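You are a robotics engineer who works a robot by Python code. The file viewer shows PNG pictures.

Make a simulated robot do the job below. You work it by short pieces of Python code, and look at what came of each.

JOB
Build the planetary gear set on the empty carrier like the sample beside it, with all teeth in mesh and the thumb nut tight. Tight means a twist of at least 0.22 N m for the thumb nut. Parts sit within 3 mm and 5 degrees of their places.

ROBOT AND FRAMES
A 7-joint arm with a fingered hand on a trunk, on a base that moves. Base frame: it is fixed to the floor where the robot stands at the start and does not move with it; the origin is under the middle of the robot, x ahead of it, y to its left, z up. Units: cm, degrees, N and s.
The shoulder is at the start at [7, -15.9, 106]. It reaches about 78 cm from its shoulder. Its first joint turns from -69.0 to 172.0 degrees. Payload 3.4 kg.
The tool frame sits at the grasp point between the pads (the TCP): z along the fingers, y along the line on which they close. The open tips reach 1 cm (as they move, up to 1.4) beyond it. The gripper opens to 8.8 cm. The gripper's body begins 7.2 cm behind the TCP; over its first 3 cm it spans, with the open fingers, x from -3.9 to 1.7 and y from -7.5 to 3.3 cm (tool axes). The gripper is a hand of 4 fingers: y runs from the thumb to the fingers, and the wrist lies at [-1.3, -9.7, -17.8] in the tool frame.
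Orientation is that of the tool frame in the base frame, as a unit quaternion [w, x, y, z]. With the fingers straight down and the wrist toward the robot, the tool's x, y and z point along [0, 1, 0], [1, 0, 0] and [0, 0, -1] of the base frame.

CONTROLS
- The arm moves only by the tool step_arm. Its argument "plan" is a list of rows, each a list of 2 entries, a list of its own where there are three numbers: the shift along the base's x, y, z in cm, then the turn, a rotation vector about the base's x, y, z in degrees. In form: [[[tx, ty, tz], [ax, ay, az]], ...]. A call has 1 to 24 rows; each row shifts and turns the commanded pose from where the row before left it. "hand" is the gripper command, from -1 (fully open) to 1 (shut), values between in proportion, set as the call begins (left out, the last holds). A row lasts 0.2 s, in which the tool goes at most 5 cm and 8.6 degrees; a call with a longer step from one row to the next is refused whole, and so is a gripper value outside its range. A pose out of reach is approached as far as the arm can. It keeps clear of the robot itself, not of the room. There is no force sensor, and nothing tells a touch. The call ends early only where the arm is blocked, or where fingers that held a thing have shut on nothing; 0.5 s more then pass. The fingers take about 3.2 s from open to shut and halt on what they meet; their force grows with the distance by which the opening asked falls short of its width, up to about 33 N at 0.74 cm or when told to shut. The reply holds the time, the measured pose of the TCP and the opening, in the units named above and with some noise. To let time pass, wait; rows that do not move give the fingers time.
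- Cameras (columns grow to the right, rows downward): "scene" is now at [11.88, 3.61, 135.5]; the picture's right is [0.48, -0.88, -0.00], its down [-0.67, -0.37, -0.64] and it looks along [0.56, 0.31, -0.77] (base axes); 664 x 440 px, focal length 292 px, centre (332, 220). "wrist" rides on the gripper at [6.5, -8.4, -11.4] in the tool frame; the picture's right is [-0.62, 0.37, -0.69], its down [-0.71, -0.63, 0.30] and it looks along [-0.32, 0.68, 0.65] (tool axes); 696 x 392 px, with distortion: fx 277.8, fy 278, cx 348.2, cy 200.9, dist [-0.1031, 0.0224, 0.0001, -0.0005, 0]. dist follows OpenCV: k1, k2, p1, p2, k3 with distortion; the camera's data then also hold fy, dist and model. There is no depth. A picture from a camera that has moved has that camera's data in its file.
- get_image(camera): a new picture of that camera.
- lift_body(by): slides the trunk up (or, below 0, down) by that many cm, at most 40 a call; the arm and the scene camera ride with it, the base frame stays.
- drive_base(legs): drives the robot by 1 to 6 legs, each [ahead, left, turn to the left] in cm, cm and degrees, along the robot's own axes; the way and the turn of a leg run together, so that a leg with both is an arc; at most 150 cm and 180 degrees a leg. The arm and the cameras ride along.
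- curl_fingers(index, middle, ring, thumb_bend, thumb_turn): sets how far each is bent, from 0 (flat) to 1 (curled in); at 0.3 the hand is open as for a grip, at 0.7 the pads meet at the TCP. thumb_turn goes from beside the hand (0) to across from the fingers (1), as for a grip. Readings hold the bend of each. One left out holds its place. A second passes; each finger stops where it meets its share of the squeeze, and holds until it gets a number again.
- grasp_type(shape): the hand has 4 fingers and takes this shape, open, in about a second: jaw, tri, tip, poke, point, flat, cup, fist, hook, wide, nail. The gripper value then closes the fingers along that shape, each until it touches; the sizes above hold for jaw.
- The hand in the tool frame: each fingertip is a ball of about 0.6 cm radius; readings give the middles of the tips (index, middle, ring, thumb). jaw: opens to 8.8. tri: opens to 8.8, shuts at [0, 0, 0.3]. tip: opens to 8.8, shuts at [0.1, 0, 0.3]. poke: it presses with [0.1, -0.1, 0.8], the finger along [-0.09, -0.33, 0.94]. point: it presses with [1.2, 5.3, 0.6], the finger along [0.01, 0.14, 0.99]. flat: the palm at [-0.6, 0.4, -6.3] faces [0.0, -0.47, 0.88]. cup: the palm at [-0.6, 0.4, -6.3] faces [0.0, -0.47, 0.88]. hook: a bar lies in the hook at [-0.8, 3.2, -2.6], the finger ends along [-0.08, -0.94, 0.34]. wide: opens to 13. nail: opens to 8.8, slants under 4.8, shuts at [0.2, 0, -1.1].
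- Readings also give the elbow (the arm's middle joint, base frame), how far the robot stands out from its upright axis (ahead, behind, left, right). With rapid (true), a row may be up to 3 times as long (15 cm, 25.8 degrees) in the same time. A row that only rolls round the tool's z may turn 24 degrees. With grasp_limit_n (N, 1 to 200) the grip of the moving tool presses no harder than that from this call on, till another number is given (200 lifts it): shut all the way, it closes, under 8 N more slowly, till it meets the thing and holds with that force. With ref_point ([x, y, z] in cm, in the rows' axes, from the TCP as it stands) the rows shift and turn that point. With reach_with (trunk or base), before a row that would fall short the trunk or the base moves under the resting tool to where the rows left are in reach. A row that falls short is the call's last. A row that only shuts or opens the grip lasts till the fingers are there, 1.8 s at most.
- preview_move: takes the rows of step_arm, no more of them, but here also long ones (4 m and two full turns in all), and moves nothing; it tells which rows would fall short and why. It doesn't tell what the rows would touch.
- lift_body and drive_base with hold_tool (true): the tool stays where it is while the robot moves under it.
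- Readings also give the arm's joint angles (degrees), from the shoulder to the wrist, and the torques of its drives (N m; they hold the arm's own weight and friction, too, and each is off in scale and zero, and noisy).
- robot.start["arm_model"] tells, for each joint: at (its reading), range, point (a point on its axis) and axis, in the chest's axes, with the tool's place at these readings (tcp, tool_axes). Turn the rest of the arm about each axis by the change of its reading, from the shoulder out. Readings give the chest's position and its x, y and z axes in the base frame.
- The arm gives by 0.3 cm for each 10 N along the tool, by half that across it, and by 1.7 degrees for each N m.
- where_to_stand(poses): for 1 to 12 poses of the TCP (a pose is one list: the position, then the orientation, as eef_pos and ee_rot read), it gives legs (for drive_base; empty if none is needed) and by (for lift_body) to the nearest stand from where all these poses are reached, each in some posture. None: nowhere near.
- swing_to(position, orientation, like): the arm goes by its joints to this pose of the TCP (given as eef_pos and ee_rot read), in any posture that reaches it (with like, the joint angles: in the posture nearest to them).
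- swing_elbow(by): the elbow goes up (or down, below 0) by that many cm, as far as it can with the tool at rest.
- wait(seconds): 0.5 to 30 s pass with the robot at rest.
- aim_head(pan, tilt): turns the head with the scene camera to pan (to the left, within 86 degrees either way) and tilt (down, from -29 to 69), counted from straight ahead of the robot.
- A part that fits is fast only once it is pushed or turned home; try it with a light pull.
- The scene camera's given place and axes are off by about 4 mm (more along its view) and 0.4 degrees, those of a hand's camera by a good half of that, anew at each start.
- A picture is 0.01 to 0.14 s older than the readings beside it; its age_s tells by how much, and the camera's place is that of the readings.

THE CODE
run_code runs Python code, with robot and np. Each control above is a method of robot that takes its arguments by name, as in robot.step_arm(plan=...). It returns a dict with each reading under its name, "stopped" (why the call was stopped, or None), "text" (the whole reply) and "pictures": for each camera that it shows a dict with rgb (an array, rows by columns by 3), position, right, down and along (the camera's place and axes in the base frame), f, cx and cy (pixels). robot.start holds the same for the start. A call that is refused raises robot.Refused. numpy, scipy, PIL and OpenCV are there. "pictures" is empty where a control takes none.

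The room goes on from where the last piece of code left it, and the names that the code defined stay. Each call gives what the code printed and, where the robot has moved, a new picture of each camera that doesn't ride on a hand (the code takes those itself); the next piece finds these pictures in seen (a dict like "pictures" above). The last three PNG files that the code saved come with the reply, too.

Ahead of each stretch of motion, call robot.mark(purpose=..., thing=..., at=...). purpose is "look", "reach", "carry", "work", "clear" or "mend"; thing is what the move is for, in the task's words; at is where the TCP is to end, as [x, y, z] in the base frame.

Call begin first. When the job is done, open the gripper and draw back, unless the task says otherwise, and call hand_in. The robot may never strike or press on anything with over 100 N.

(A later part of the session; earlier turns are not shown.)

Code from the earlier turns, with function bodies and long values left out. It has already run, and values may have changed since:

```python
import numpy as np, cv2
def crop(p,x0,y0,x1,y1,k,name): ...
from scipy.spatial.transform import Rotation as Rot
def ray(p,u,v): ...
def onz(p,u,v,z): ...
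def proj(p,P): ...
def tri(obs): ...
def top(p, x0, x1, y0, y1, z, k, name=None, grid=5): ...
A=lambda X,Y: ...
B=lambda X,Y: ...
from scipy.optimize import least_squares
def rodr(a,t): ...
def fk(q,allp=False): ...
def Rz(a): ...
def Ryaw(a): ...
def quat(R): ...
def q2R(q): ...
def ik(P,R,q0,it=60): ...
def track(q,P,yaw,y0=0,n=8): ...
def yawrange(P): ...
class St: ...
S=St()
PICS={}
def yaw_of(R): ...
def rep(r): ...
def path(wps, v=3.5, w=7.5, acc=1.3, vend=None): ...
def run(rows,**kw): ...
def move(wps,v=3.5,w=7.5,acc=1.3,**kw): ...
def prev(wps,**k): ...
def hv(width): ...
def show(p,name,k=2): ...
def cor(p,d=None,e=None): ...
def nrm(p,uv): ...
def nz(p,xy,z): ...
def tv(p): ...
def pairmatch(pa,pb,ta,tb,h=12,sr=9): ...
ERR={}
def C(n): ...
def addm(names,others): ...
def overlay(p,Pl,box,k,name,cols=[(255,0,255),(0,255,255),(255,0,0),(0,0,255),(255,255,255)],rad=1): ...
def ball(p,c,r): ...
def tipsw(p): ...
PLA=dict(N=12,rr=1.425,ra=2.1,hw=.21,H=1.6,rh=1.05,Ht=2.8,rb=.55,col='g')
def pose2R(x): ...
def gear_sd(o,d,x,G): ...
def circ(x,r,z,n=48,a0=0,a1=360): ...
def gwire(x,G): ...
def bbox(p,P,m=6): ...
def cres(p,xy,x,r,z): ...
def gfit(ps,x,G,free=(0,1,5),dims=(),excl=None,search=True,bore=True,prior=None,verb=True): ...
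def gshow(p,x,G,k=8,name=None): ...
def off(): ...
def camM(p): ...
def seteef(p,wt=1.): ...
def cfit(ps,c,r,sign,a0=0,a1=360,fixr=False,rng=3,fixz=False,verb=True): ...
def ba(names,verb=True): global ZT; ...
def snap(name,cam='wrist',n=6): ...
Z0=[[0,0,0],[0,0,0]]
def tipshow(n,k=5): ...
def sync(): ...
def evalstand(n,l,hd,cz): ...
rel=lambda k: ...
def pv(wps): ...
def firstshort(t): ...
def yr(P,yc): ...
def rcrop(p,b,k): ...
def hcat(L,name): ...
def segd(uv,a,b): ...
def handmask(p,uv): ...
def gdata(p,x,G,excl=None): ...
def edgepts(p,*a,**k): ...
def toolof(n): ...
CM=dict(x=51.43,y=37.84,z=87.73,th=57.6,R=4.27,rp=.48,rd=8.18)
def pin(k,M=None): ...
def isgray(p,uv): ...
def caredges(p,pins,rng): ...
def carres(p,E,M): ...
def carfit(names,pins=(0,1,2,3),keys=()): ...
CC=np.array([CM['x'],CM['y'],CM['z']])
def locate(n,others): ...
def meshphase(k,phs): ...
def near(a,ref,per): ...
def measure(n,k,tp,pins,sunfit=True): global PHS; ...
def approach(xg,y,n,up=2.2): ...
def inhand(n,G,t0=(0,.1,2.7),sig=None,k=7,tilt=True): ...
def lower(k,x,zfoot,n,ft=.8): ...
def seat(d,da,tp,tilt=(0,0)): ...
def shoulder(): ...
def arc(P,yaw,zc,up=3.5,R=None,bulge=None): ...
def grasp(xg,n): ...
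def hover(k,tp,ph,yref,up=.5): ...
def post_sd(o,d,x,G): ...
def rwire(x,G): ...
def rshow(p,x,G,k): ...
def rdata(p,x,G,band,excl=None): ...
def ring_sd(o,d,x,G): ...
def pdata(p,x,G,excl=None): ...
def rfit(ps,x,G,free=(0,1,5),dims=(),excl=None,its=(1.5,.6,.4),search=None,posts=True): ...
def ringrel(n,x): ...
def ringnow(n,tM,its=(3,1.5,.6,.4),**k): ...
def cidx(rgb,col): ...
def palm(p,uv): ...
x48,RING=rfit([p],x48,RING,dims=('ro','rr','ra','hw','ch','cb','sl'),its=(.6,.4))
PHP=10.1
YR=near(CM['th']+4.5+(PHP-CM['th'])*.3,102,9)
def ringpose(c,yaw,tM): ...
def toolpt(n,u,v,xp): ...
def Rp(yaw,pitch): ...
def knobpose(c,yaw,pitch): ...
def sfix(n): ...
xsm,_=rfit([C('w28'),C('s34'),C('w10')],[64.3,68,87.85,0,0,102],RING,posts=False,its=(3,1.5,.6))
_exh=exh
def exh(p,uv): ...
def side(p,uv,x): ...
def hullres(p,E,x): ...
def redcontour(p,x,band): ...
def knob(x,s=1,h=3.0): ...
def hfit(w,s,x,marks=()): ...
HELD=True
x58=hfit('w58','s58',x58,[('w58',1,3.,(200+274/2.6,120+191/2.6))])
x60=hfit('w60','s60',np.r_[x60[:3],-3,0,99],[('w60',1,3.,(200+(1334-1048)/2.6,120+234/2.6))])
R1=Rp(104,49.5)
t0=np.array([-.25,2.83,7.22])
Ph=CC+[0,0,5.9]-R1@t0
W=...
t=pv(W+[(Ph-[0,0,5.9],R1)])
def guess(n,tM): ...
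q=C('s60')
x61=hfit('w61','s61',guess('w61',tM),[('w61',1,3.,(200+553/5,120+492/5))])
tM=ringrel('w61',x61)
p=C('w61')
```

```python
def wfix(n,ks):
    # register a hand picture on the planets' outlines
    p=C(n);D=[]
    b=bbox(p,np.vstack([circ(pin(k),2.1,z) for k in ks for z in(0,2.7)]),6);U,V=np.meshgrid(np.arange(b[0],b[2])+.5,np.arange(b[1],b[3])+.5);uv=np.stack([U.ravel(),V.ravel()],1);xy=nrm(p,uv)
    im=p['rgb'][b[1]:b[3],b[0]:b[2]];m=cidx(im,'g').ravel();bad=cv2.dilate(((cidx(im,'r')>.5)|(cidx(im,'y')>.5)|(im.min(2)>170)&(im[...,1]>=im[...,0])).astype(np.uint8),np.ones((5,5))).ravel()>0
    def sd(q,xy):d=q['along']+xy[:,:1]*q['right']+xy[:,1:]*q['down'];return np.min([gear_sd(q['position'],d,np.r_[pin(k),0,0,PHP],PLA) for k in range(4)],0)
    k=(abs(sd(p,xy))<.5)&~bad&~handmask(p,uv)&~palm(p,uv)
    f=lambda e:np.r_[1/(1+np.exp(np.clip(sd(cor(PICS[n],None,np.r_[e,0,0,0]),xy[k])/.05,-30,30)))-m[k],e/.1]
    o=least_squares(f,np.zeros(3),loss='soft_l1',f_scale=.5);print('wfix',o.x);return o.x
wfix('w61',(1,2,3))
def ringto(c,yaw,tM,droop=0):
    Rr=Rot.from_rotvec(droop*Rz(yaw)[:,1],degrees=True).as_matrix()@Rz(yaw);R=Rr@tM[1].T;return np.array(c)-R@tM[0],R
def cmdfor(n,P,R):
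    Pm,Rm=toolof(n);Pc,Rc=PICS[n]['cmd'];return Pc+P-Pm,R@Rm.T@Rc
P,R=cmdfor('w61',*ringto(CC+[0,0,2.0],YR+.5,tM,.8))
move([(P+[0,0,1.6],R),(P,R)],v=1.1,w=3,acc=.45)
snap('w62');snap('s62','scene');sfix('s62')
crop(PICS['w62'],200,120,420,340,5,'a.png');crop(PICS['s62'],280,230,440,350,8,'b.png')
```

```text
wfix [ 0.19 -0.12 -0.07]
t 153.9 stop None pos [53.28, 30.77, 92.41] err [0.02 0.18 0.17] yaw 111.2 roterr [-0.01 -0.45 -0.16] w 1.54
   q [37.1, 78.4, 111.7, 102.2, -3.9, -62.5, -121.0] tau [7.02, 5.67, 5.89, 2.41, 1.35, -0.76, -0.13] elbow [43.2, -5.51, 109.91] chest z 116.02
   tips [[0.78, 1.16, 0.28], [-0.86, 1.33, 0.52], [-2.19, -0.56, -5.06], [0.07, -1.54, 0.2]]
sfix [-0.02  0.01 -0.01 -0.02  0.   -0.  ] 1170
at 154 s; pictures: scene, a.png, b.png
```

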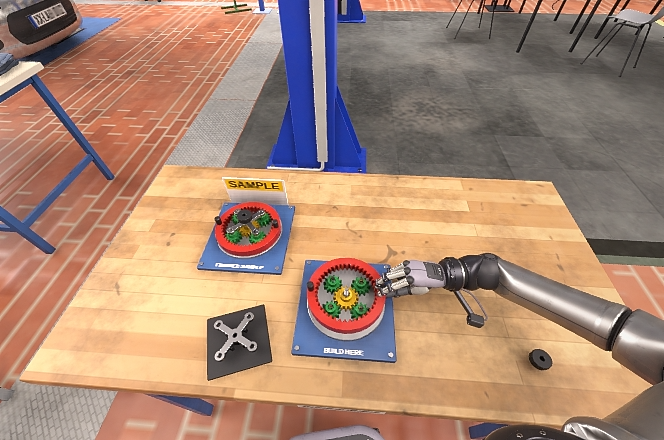

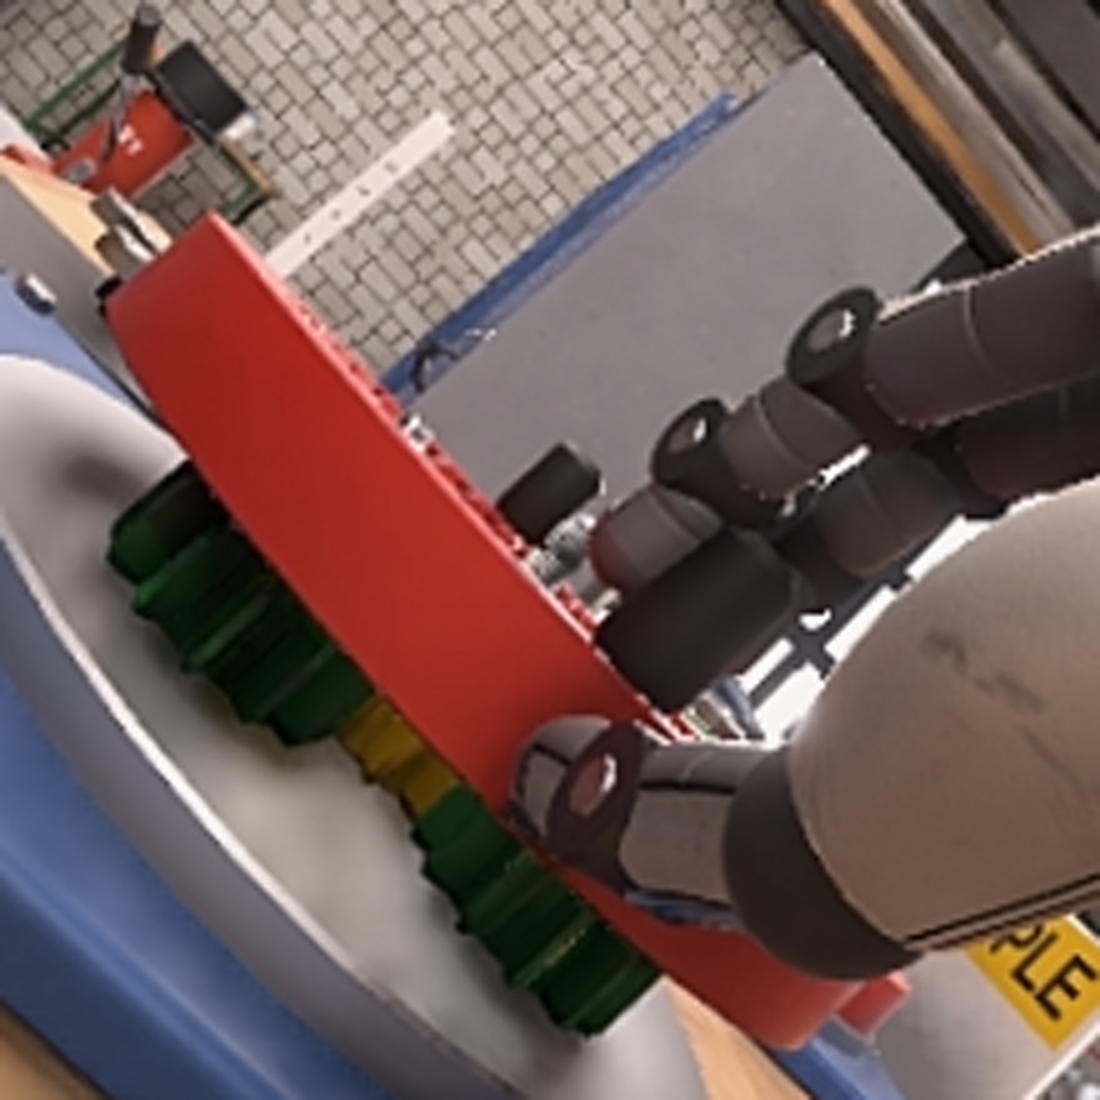

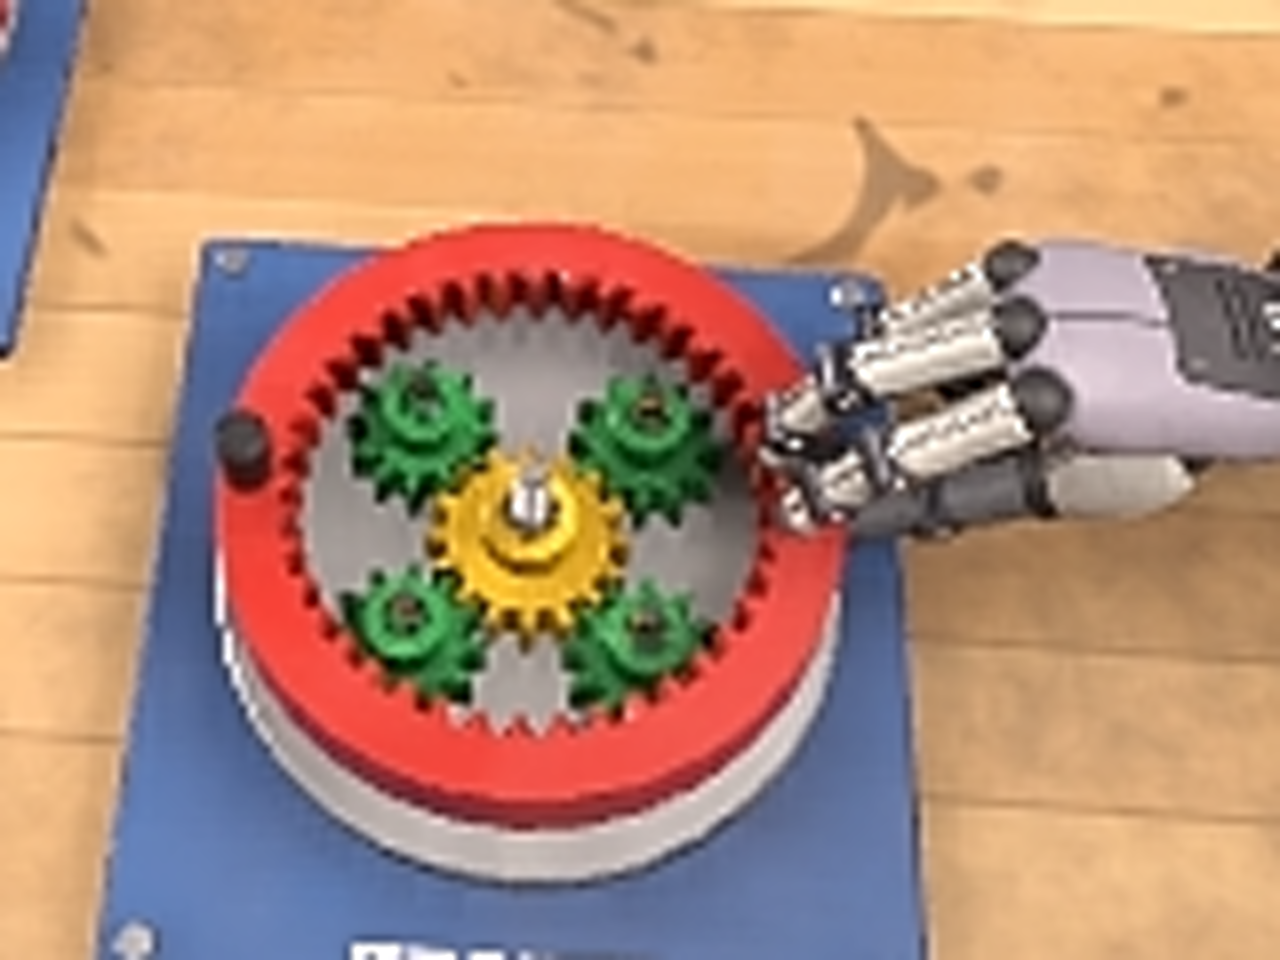

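```python
e=wfix('w62',(2,3));ERR['w62']=np.r_[e,0,0,0]
x62=hfit('w62','s62',guess('w62',tM),[('w62',1,3.,(200+548/5,120+492/5))]);tM=ringrel('w62',x62)
xa,_=rfit([C('s62')],x62,RING,excl=exh,its=(.6,.4),posts=False)
print(CC,YR)
p=C('w62')
hcat([overlay(p,[np.vstack([circ(np.r_[pin(i),0,0,PHP],2.0,0,12) for i in(2,3)]),circ(CC,CM['rd'],0,120)]+rwire(x62,RING)[:3:2],(190,140,400,350),4,None),rshow(C('s62'),xa,RING,8)],'b.png')
```

```text
wfix [ 0.06 -0.34 -0.09]
hfit [ 51.54  37.88  89.69  -1.21  -0.84 102.63] [159, 127] med 0.44
lowest 89.49 tilt 1.5 in tool [-0.9   2.68  7.6 ] rot(ring axes) [-3.1  52.77 -7.81] tips in ring [-6.58  0.74  3.29 -6.06 -0.84  3.3  -8.15 -0.23  1.2 ]
ring [ 51.54  37.89  89.69  -1.21  -0.84 102.94] {} rms 0.154
[51.41 37.87 87.85] 101.99950044756017
at 154 s; pictures: b.png
```

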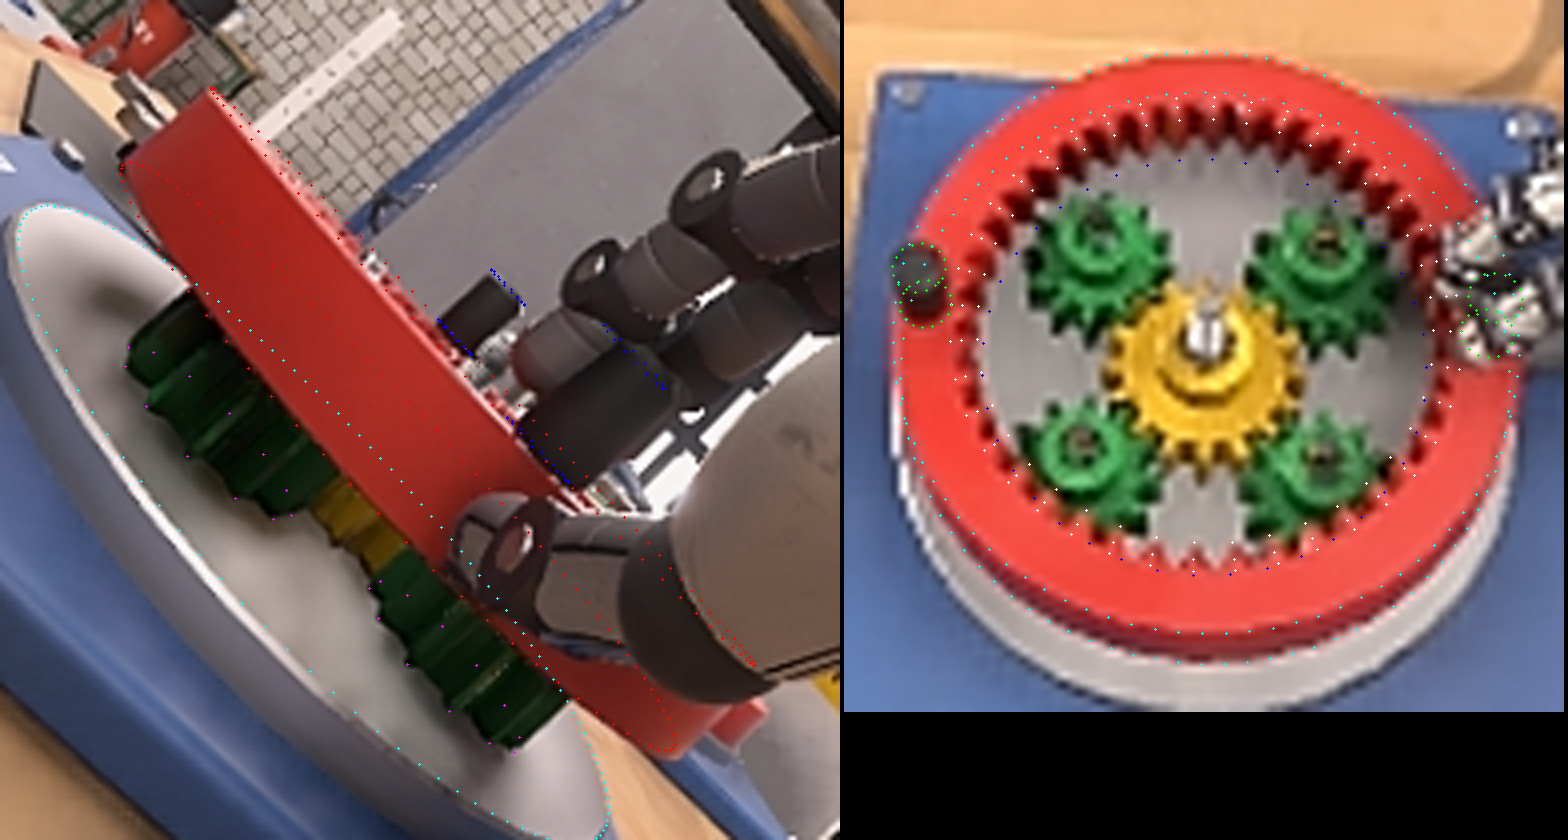

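```python
def nudge(c,d,rv):
    dR=Rot.from_rotvec(rv,degrees=True).as_matrix();v=np.array(S.r['eef_pos'])-c;return S.P+np.array(d)+dR@v-v,dR@S.R
P,R=nudge(x62[:3],[-.08,-.07,-.2],[.5,.5,-.7])
move([(P,R),(P-[0,0,.95],R)],v=.3,w=1,acc=.2)
snap('w63');snap('s63','scene');ERR['s63']=ERR['s62']
hcat([cv2.resize(PICS[n]['rgb'][140:350,190:400],None,fx=3.7,fy=3.7,interpolation=cv2.INTER_CUBIC) for n in('w62','w63')],'a.png');crop(PICS['s63'],280,230,440,350,8,'b.png')
```

```text
t 155.3 stop None pos [53.13, 30.49, 91.27] err [0.02 0.01 0.26] yaw 110.4 roterr [-0.19 -0.11  0.02] w 1.54
   q [32.7, 77.1, 114.7, 100.8, -4.1, -63.1, -122.1] tau [6.96, 5.82, 5.45, 2.4, 1.32, -0.77, -0.18] elbow [42.78, -5.66, 109.48] chest z 115.97
   tips [[0.82, 1.07, 0.32], [-0.86, 1.33, 0.52], [-2.19, -0.56, -5.06], [0.07, -1.54, 0.2]]
at 155 s; pictures: scene, a.png, b.png
```

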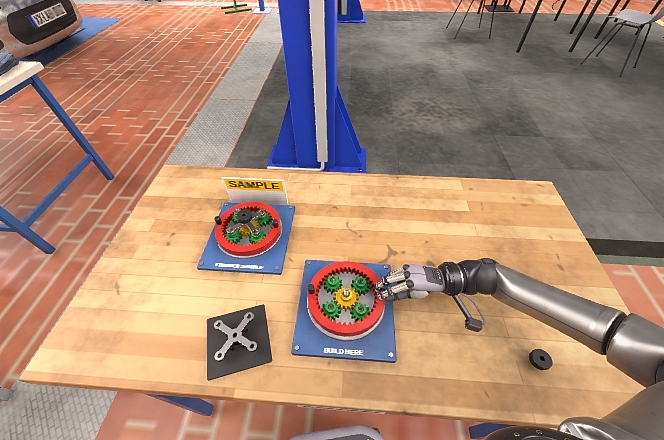

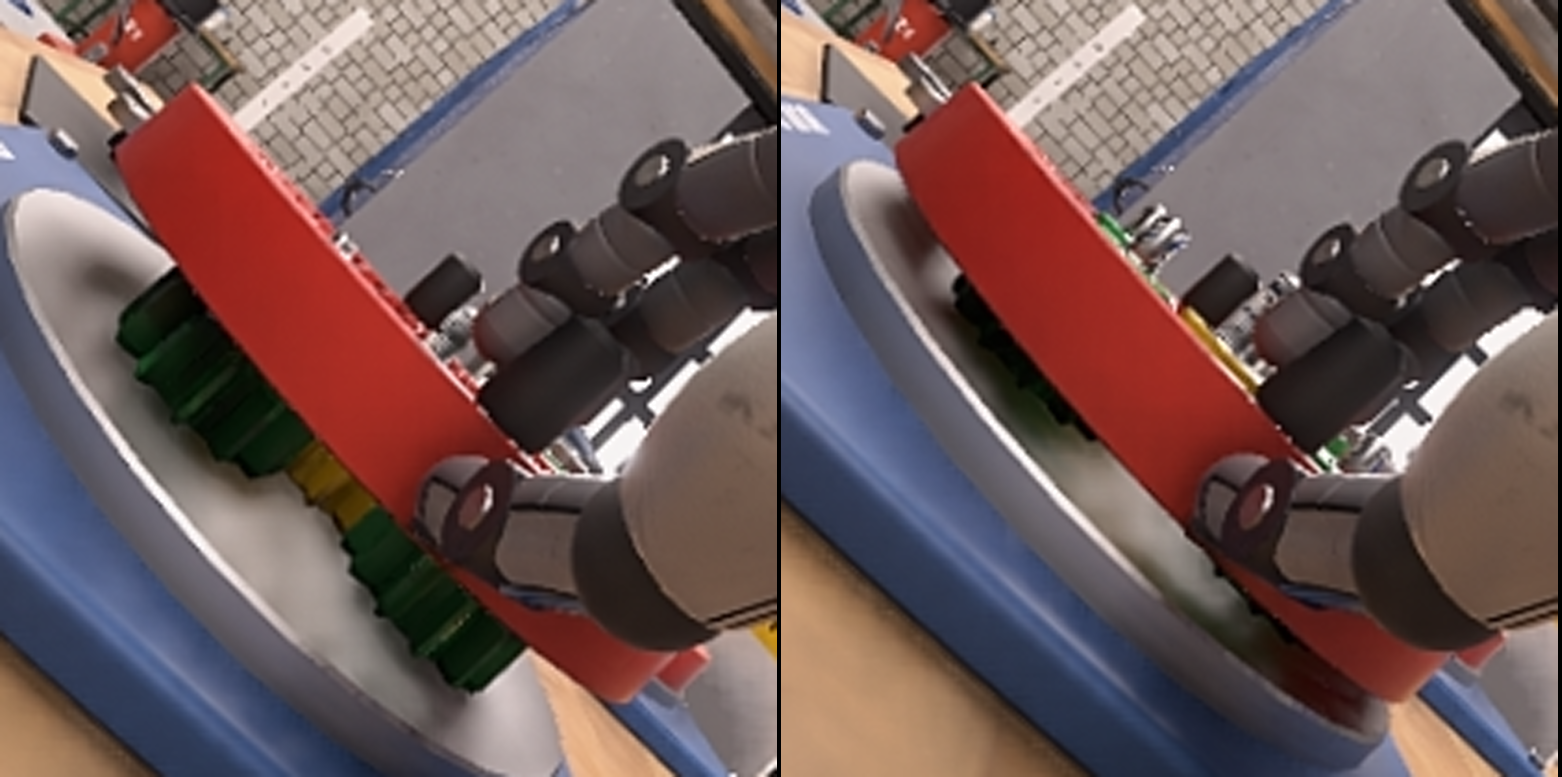

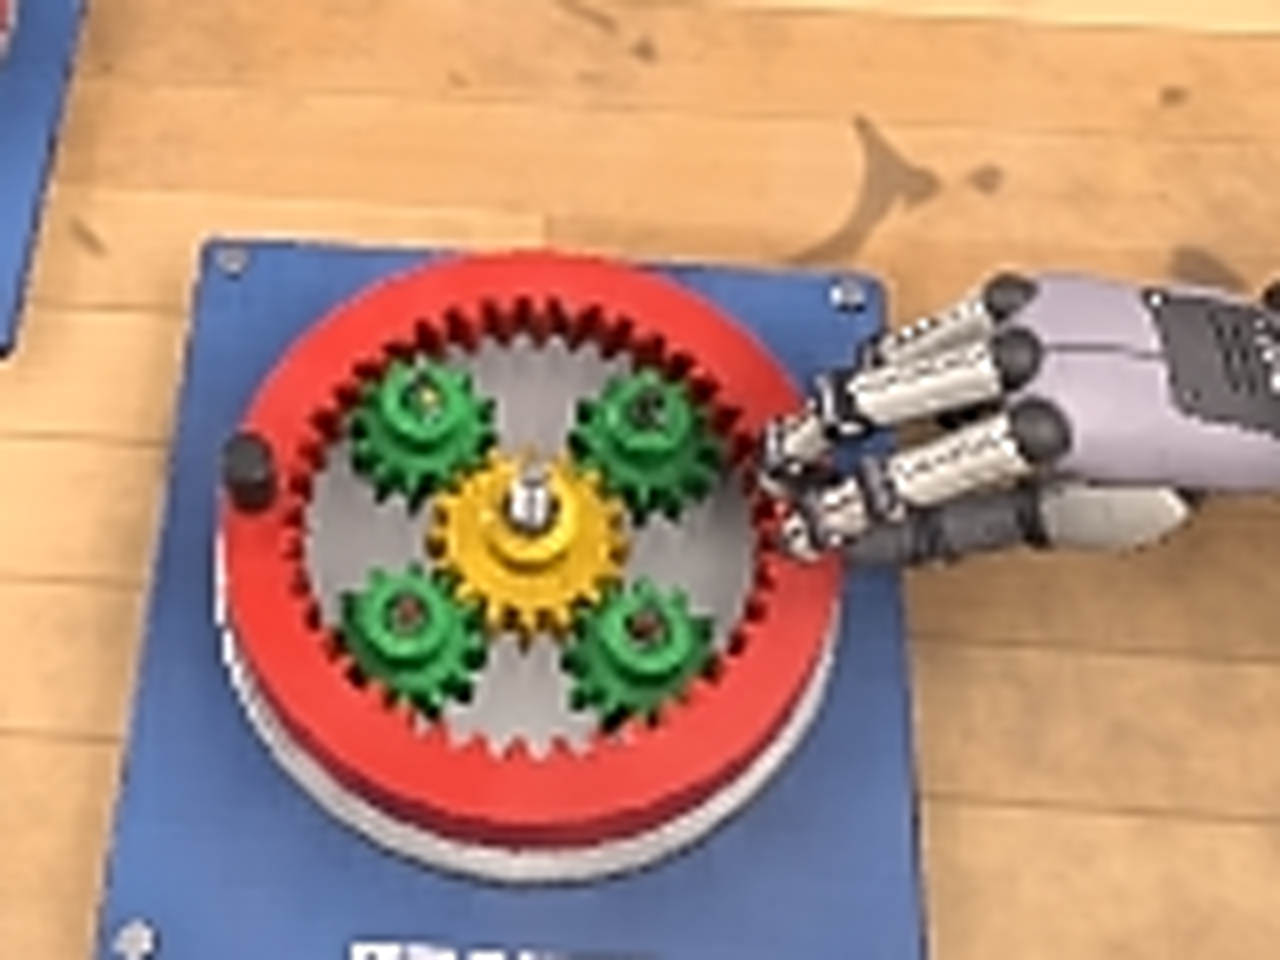

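```python
move([(S.P-[0,0,.82],None)],v=.35,acc=.2)
robot.mark(purpose='clear',thing='ring gear',at=list(S.P+[0,0,6]))
run([Z0],hand=hv(2.8))
snap('w64');snap('s64','scene');ERR['s64']=ERR['s62']
xa,_=rfit([C('s64')],np.r_[CC,0,0,102],RING,excl=exh,its=(1,.6,.4),posts=False)
crop(PICS['w64'],190,140,400,350,4,'a.png');crop(PICS['s64'],280,230,440,350,8,'b.png')
crop(PICS['w33'],170,115,305,235,9,'c.png')
```

```text
t 156.4 stop None pos [52.99, 30.58, 90.48] err [-0.12  0.1   0.29] yaw 110.5 roterr [-0.01 -0.24  0.08] w 1.54
   q [32.4, 76.2, 114.1, 99.4, -4.2, -63.6, -123.0] tau [6.73, 5.84, 5.28, 2.01, 1.17, -0.46, -0.19] elbow [43.03, -5.01, 109.1] chest z 115.99
   tips [[0.82, 1.07, 0.32], [-0.86, 1.33, 0.52], [-2.19, -0.56, -5.06], [-0.04, -1.64, 0.24]]
t 157.6 stop None pos [53.02, 30.61, 90.43] err [-0.09  0.13  0.24] yaw 110.4 roterr [ 0.21 -0.04  0.03] w 2.98
   q [32.4, 76.0, 114.1, 99.3, -4.1, -63.6, -123.1] tau [5.79, 6.39, 4.24, 1.78, 0.46, -0.32, -0.12] elbow [43.07, -4.77, 108.61] chest z 115.99
   tips [[0.74, 1.95, 0.32], [-0.75, 2.08, 0.38], [-2.05, -0.68, -4.58], [0.01, -2.1, 0.17]]
ring [ 51.45  37.82  87.85   0.     0.   103.08] {} rms 0.249
at 158 s; pictures: scene, a.png, b.png, c.png
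```

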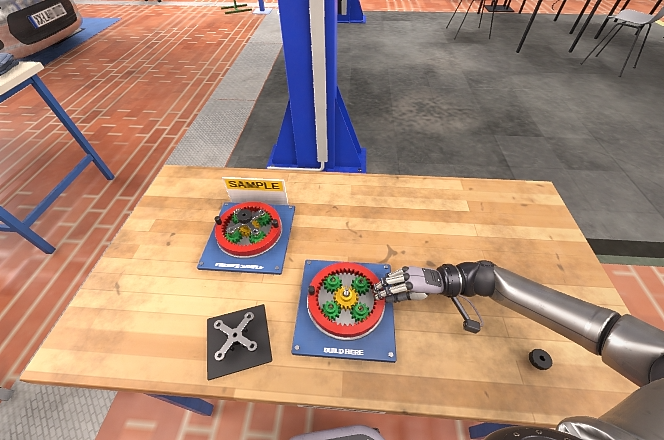

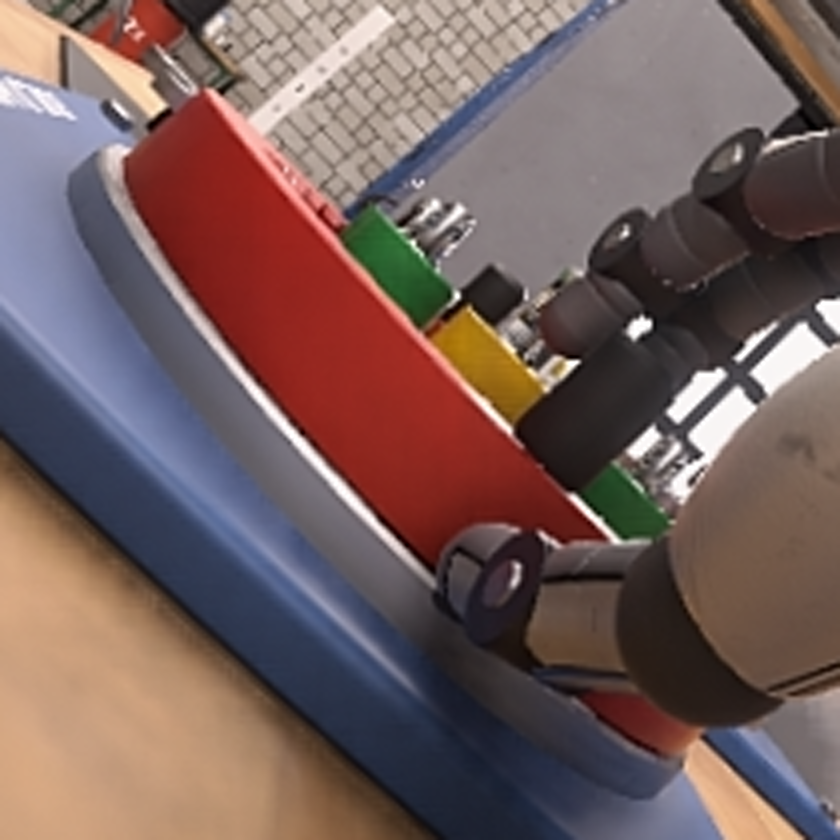

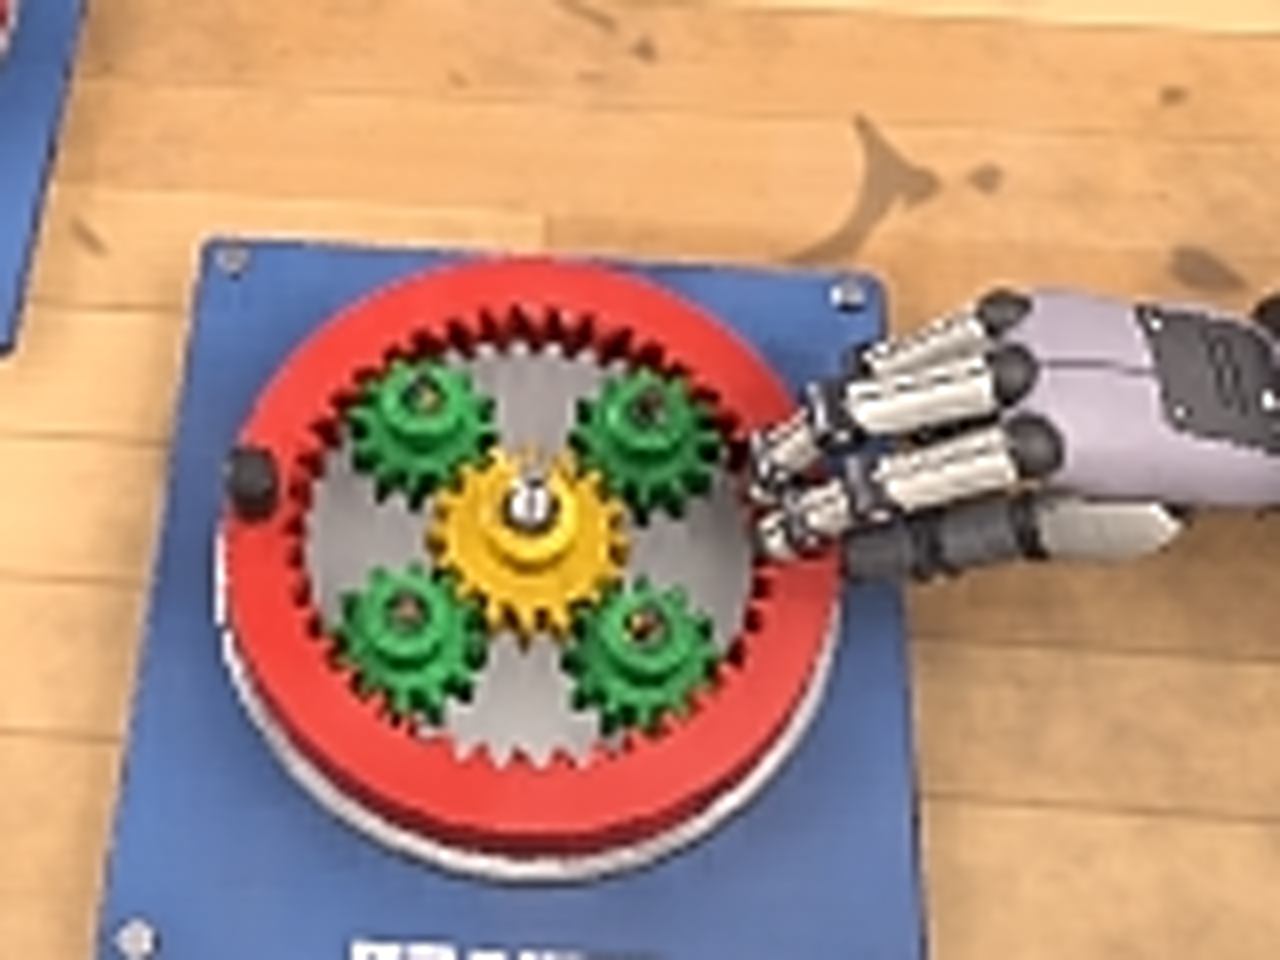

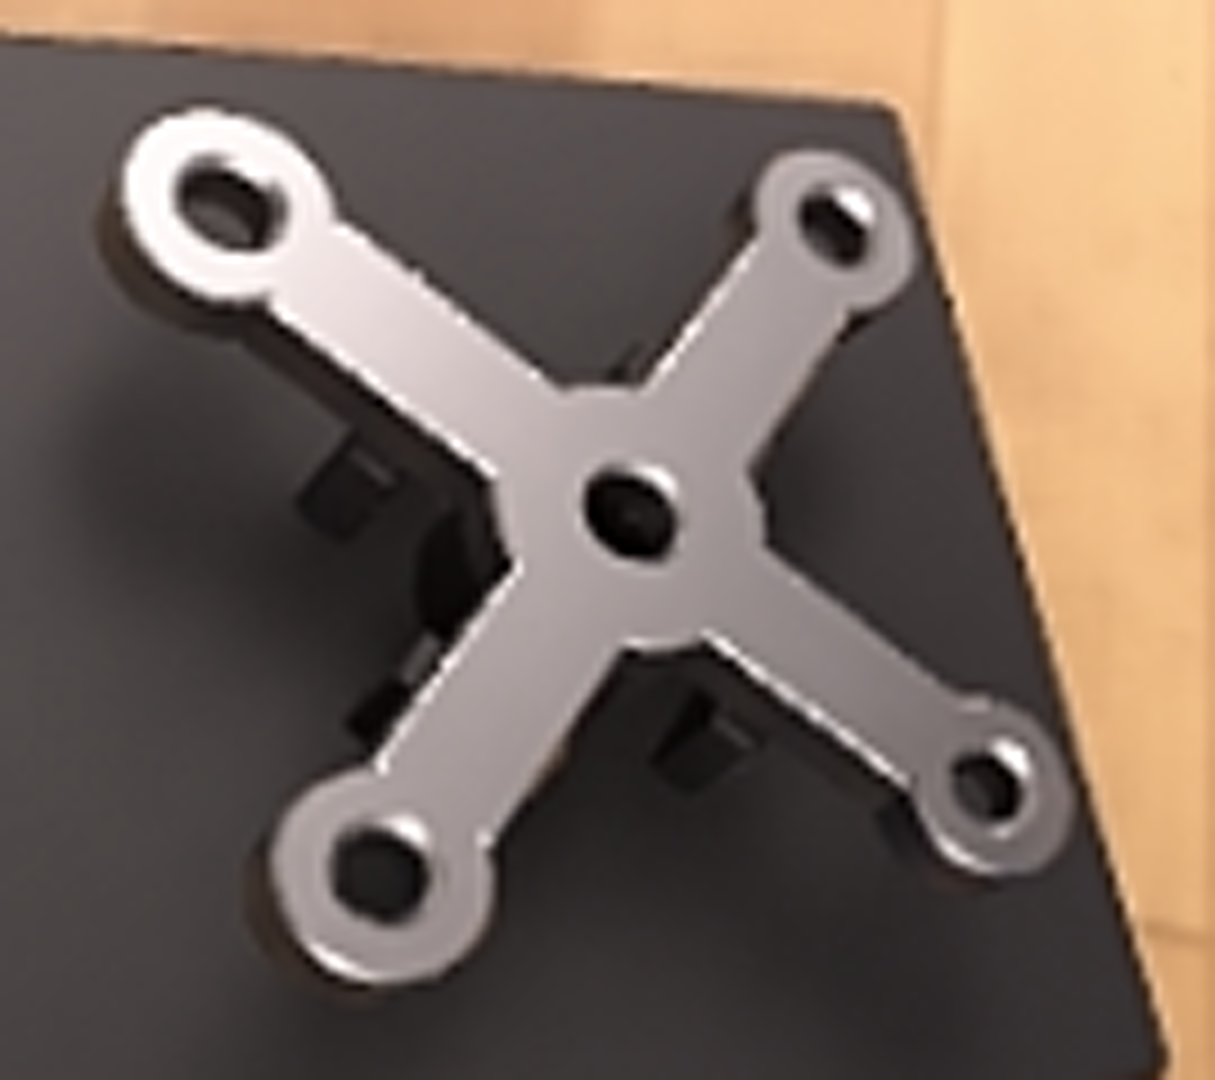

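```python
Wc=lambda X,Y:(170+X/9,115+Y/9)
obs={'w33':[Wc(633,511),Wc(232,203),Wc(838,226),Wc(993,783),Wc(381,868)],'w10':[(60+555/8,173/8),None,(60+762/8,27/8),(60+901/8,425/8),(60+303/8,352/8)]}
def sph(x): return np.vstack([x[:3],circ(x,CM['R'],0,4)[[2,1,0,3]]])
def spfit(obs,x0,free):
    free=list(free)
    def res(v):
        x=np.array(x0,float);x[free]=v;H=sph(x)
        return np.concatenate([proj(C(n),H[i])[0]-uv for n,L in obs.items() for i,uv in enumerate(L) if uv is not None])
    o=least_squares(res,np.array(x0,float)[free]);x=np.array(x0,float);x[free]=o.x;print('spider',x,'res',o.fun);return x
xsp=spfit(obs,[38,56,89,0,0,0],(0,1,2,5))
a=top(C('w33'),xsp[0]-6,xsp[0]+6,xsp[1]-6,xsp[1]+6,xsp[2],65,grid=1)
hcat([a,rcrop(PICS['w14'],(280,0,370,90),9)],'a.png')
hcat([rcrop(PICS['w11'],(250,15,340,115),8),rcrop(PICS['w61'],(170,140,250,220),8)],'b.png')
```

```text
spider [ 37.93  56.43  88.65   0.     0.   -12.3 ] res [-0.07 -0.   -0.59 -0.57 -0.07 -0.11 -0.06  0.3   0.    0.28  0.15 -0.07  0.42 -0.04  0.07  0.16  0.28 -0.01]
at 158 s; pictures: a.png, b.png
```

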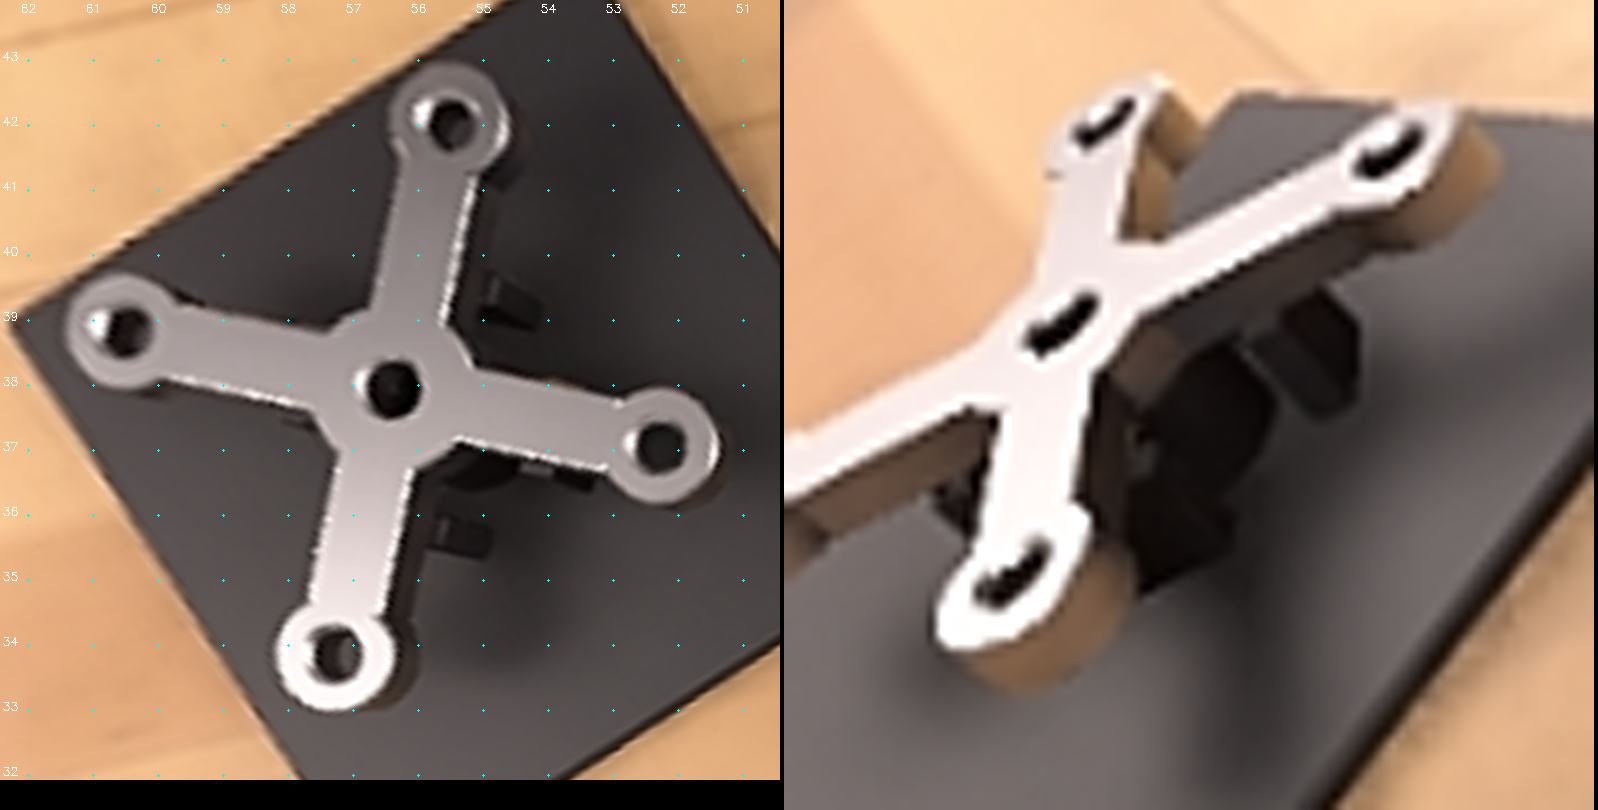

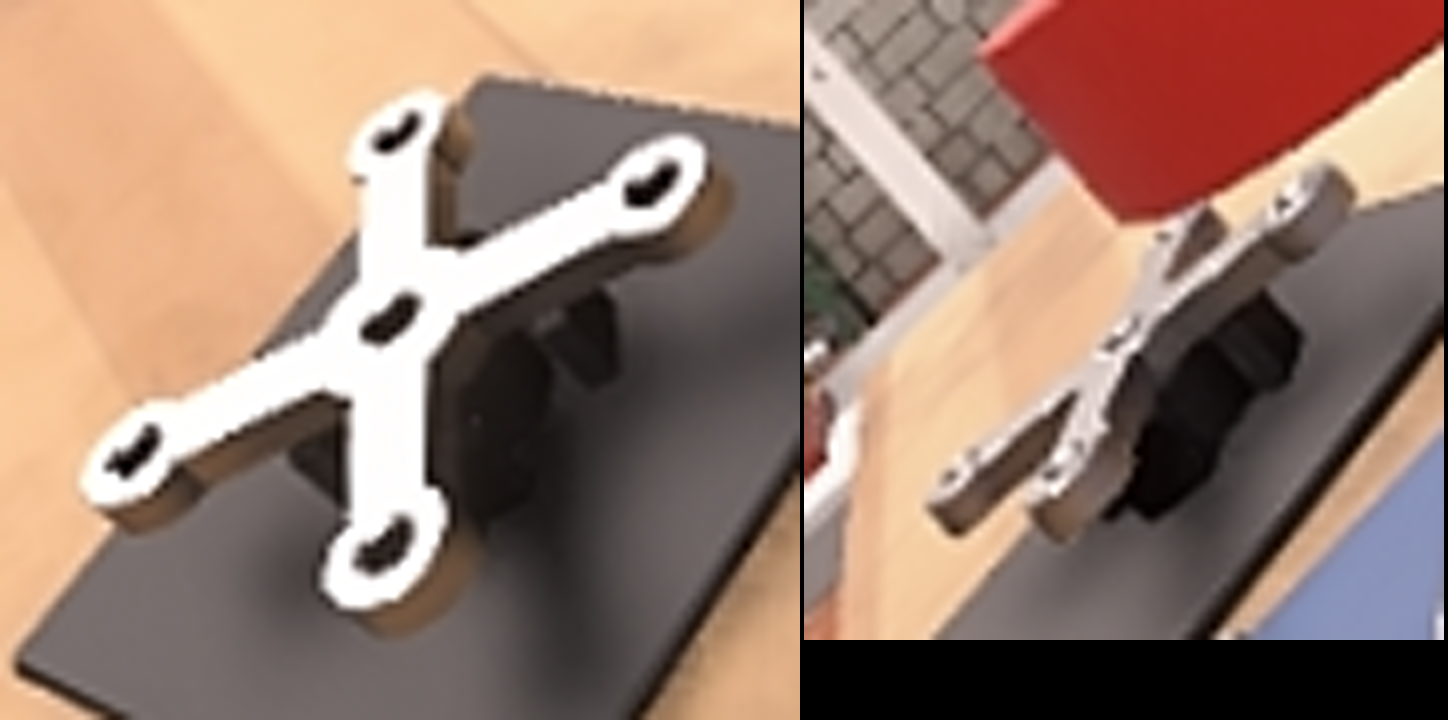

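```python
ys=122.7;Ps=xsp[:3]+[0,0,.02]+.27*Rz(ys)[:,0]
W=arc(Ps+[0,0,3.3],ys,97.5,up=3.5)
t=pv(W+[(Ps,ys),(Ps+[0,0,7],ys),(CC+[0,0,7.5],102.8),(CC+[0,0,3.6],102.8)]);print(t)
if t.startswith('every'):
    robot.mark(purpose='reach',thing='spider (carrier top plate)',at=list(Ps))
    move(W,v=4,w=8,hand=hv(4.3))
    snap('w65');snap('s65','scene');crop(PICS['w65'],190,160,390,350,6,'a.png');crop(PICS['s65'],180,230,420,390,6,'b.png')
```

```text
every row is in reach
t 161.3 stop None pos [37.82, 56.78, 92.27] err [0.03 0.12 0.3 ] yaw 122.9 roterr [ 0.25 -0.05  0.18] w 4.27
   q [85.3, 19.4, 82.9, 109.3, -91.4, -46.6, -10.1] tau [10.21, 0.2, 5.21, 1.18, -0.01, 0.53, -0.11] elbow [54.24, 21.62, 113.57] chest z 116.34
   tips [[0.68, 2.73, 0.3], [-0.71, 2.8, 0.28], [-2.05, -0.68, -4.58], [0.03, -2.74, 0.16]]
at 161 s; pictures: scene, a.png, b.png
```

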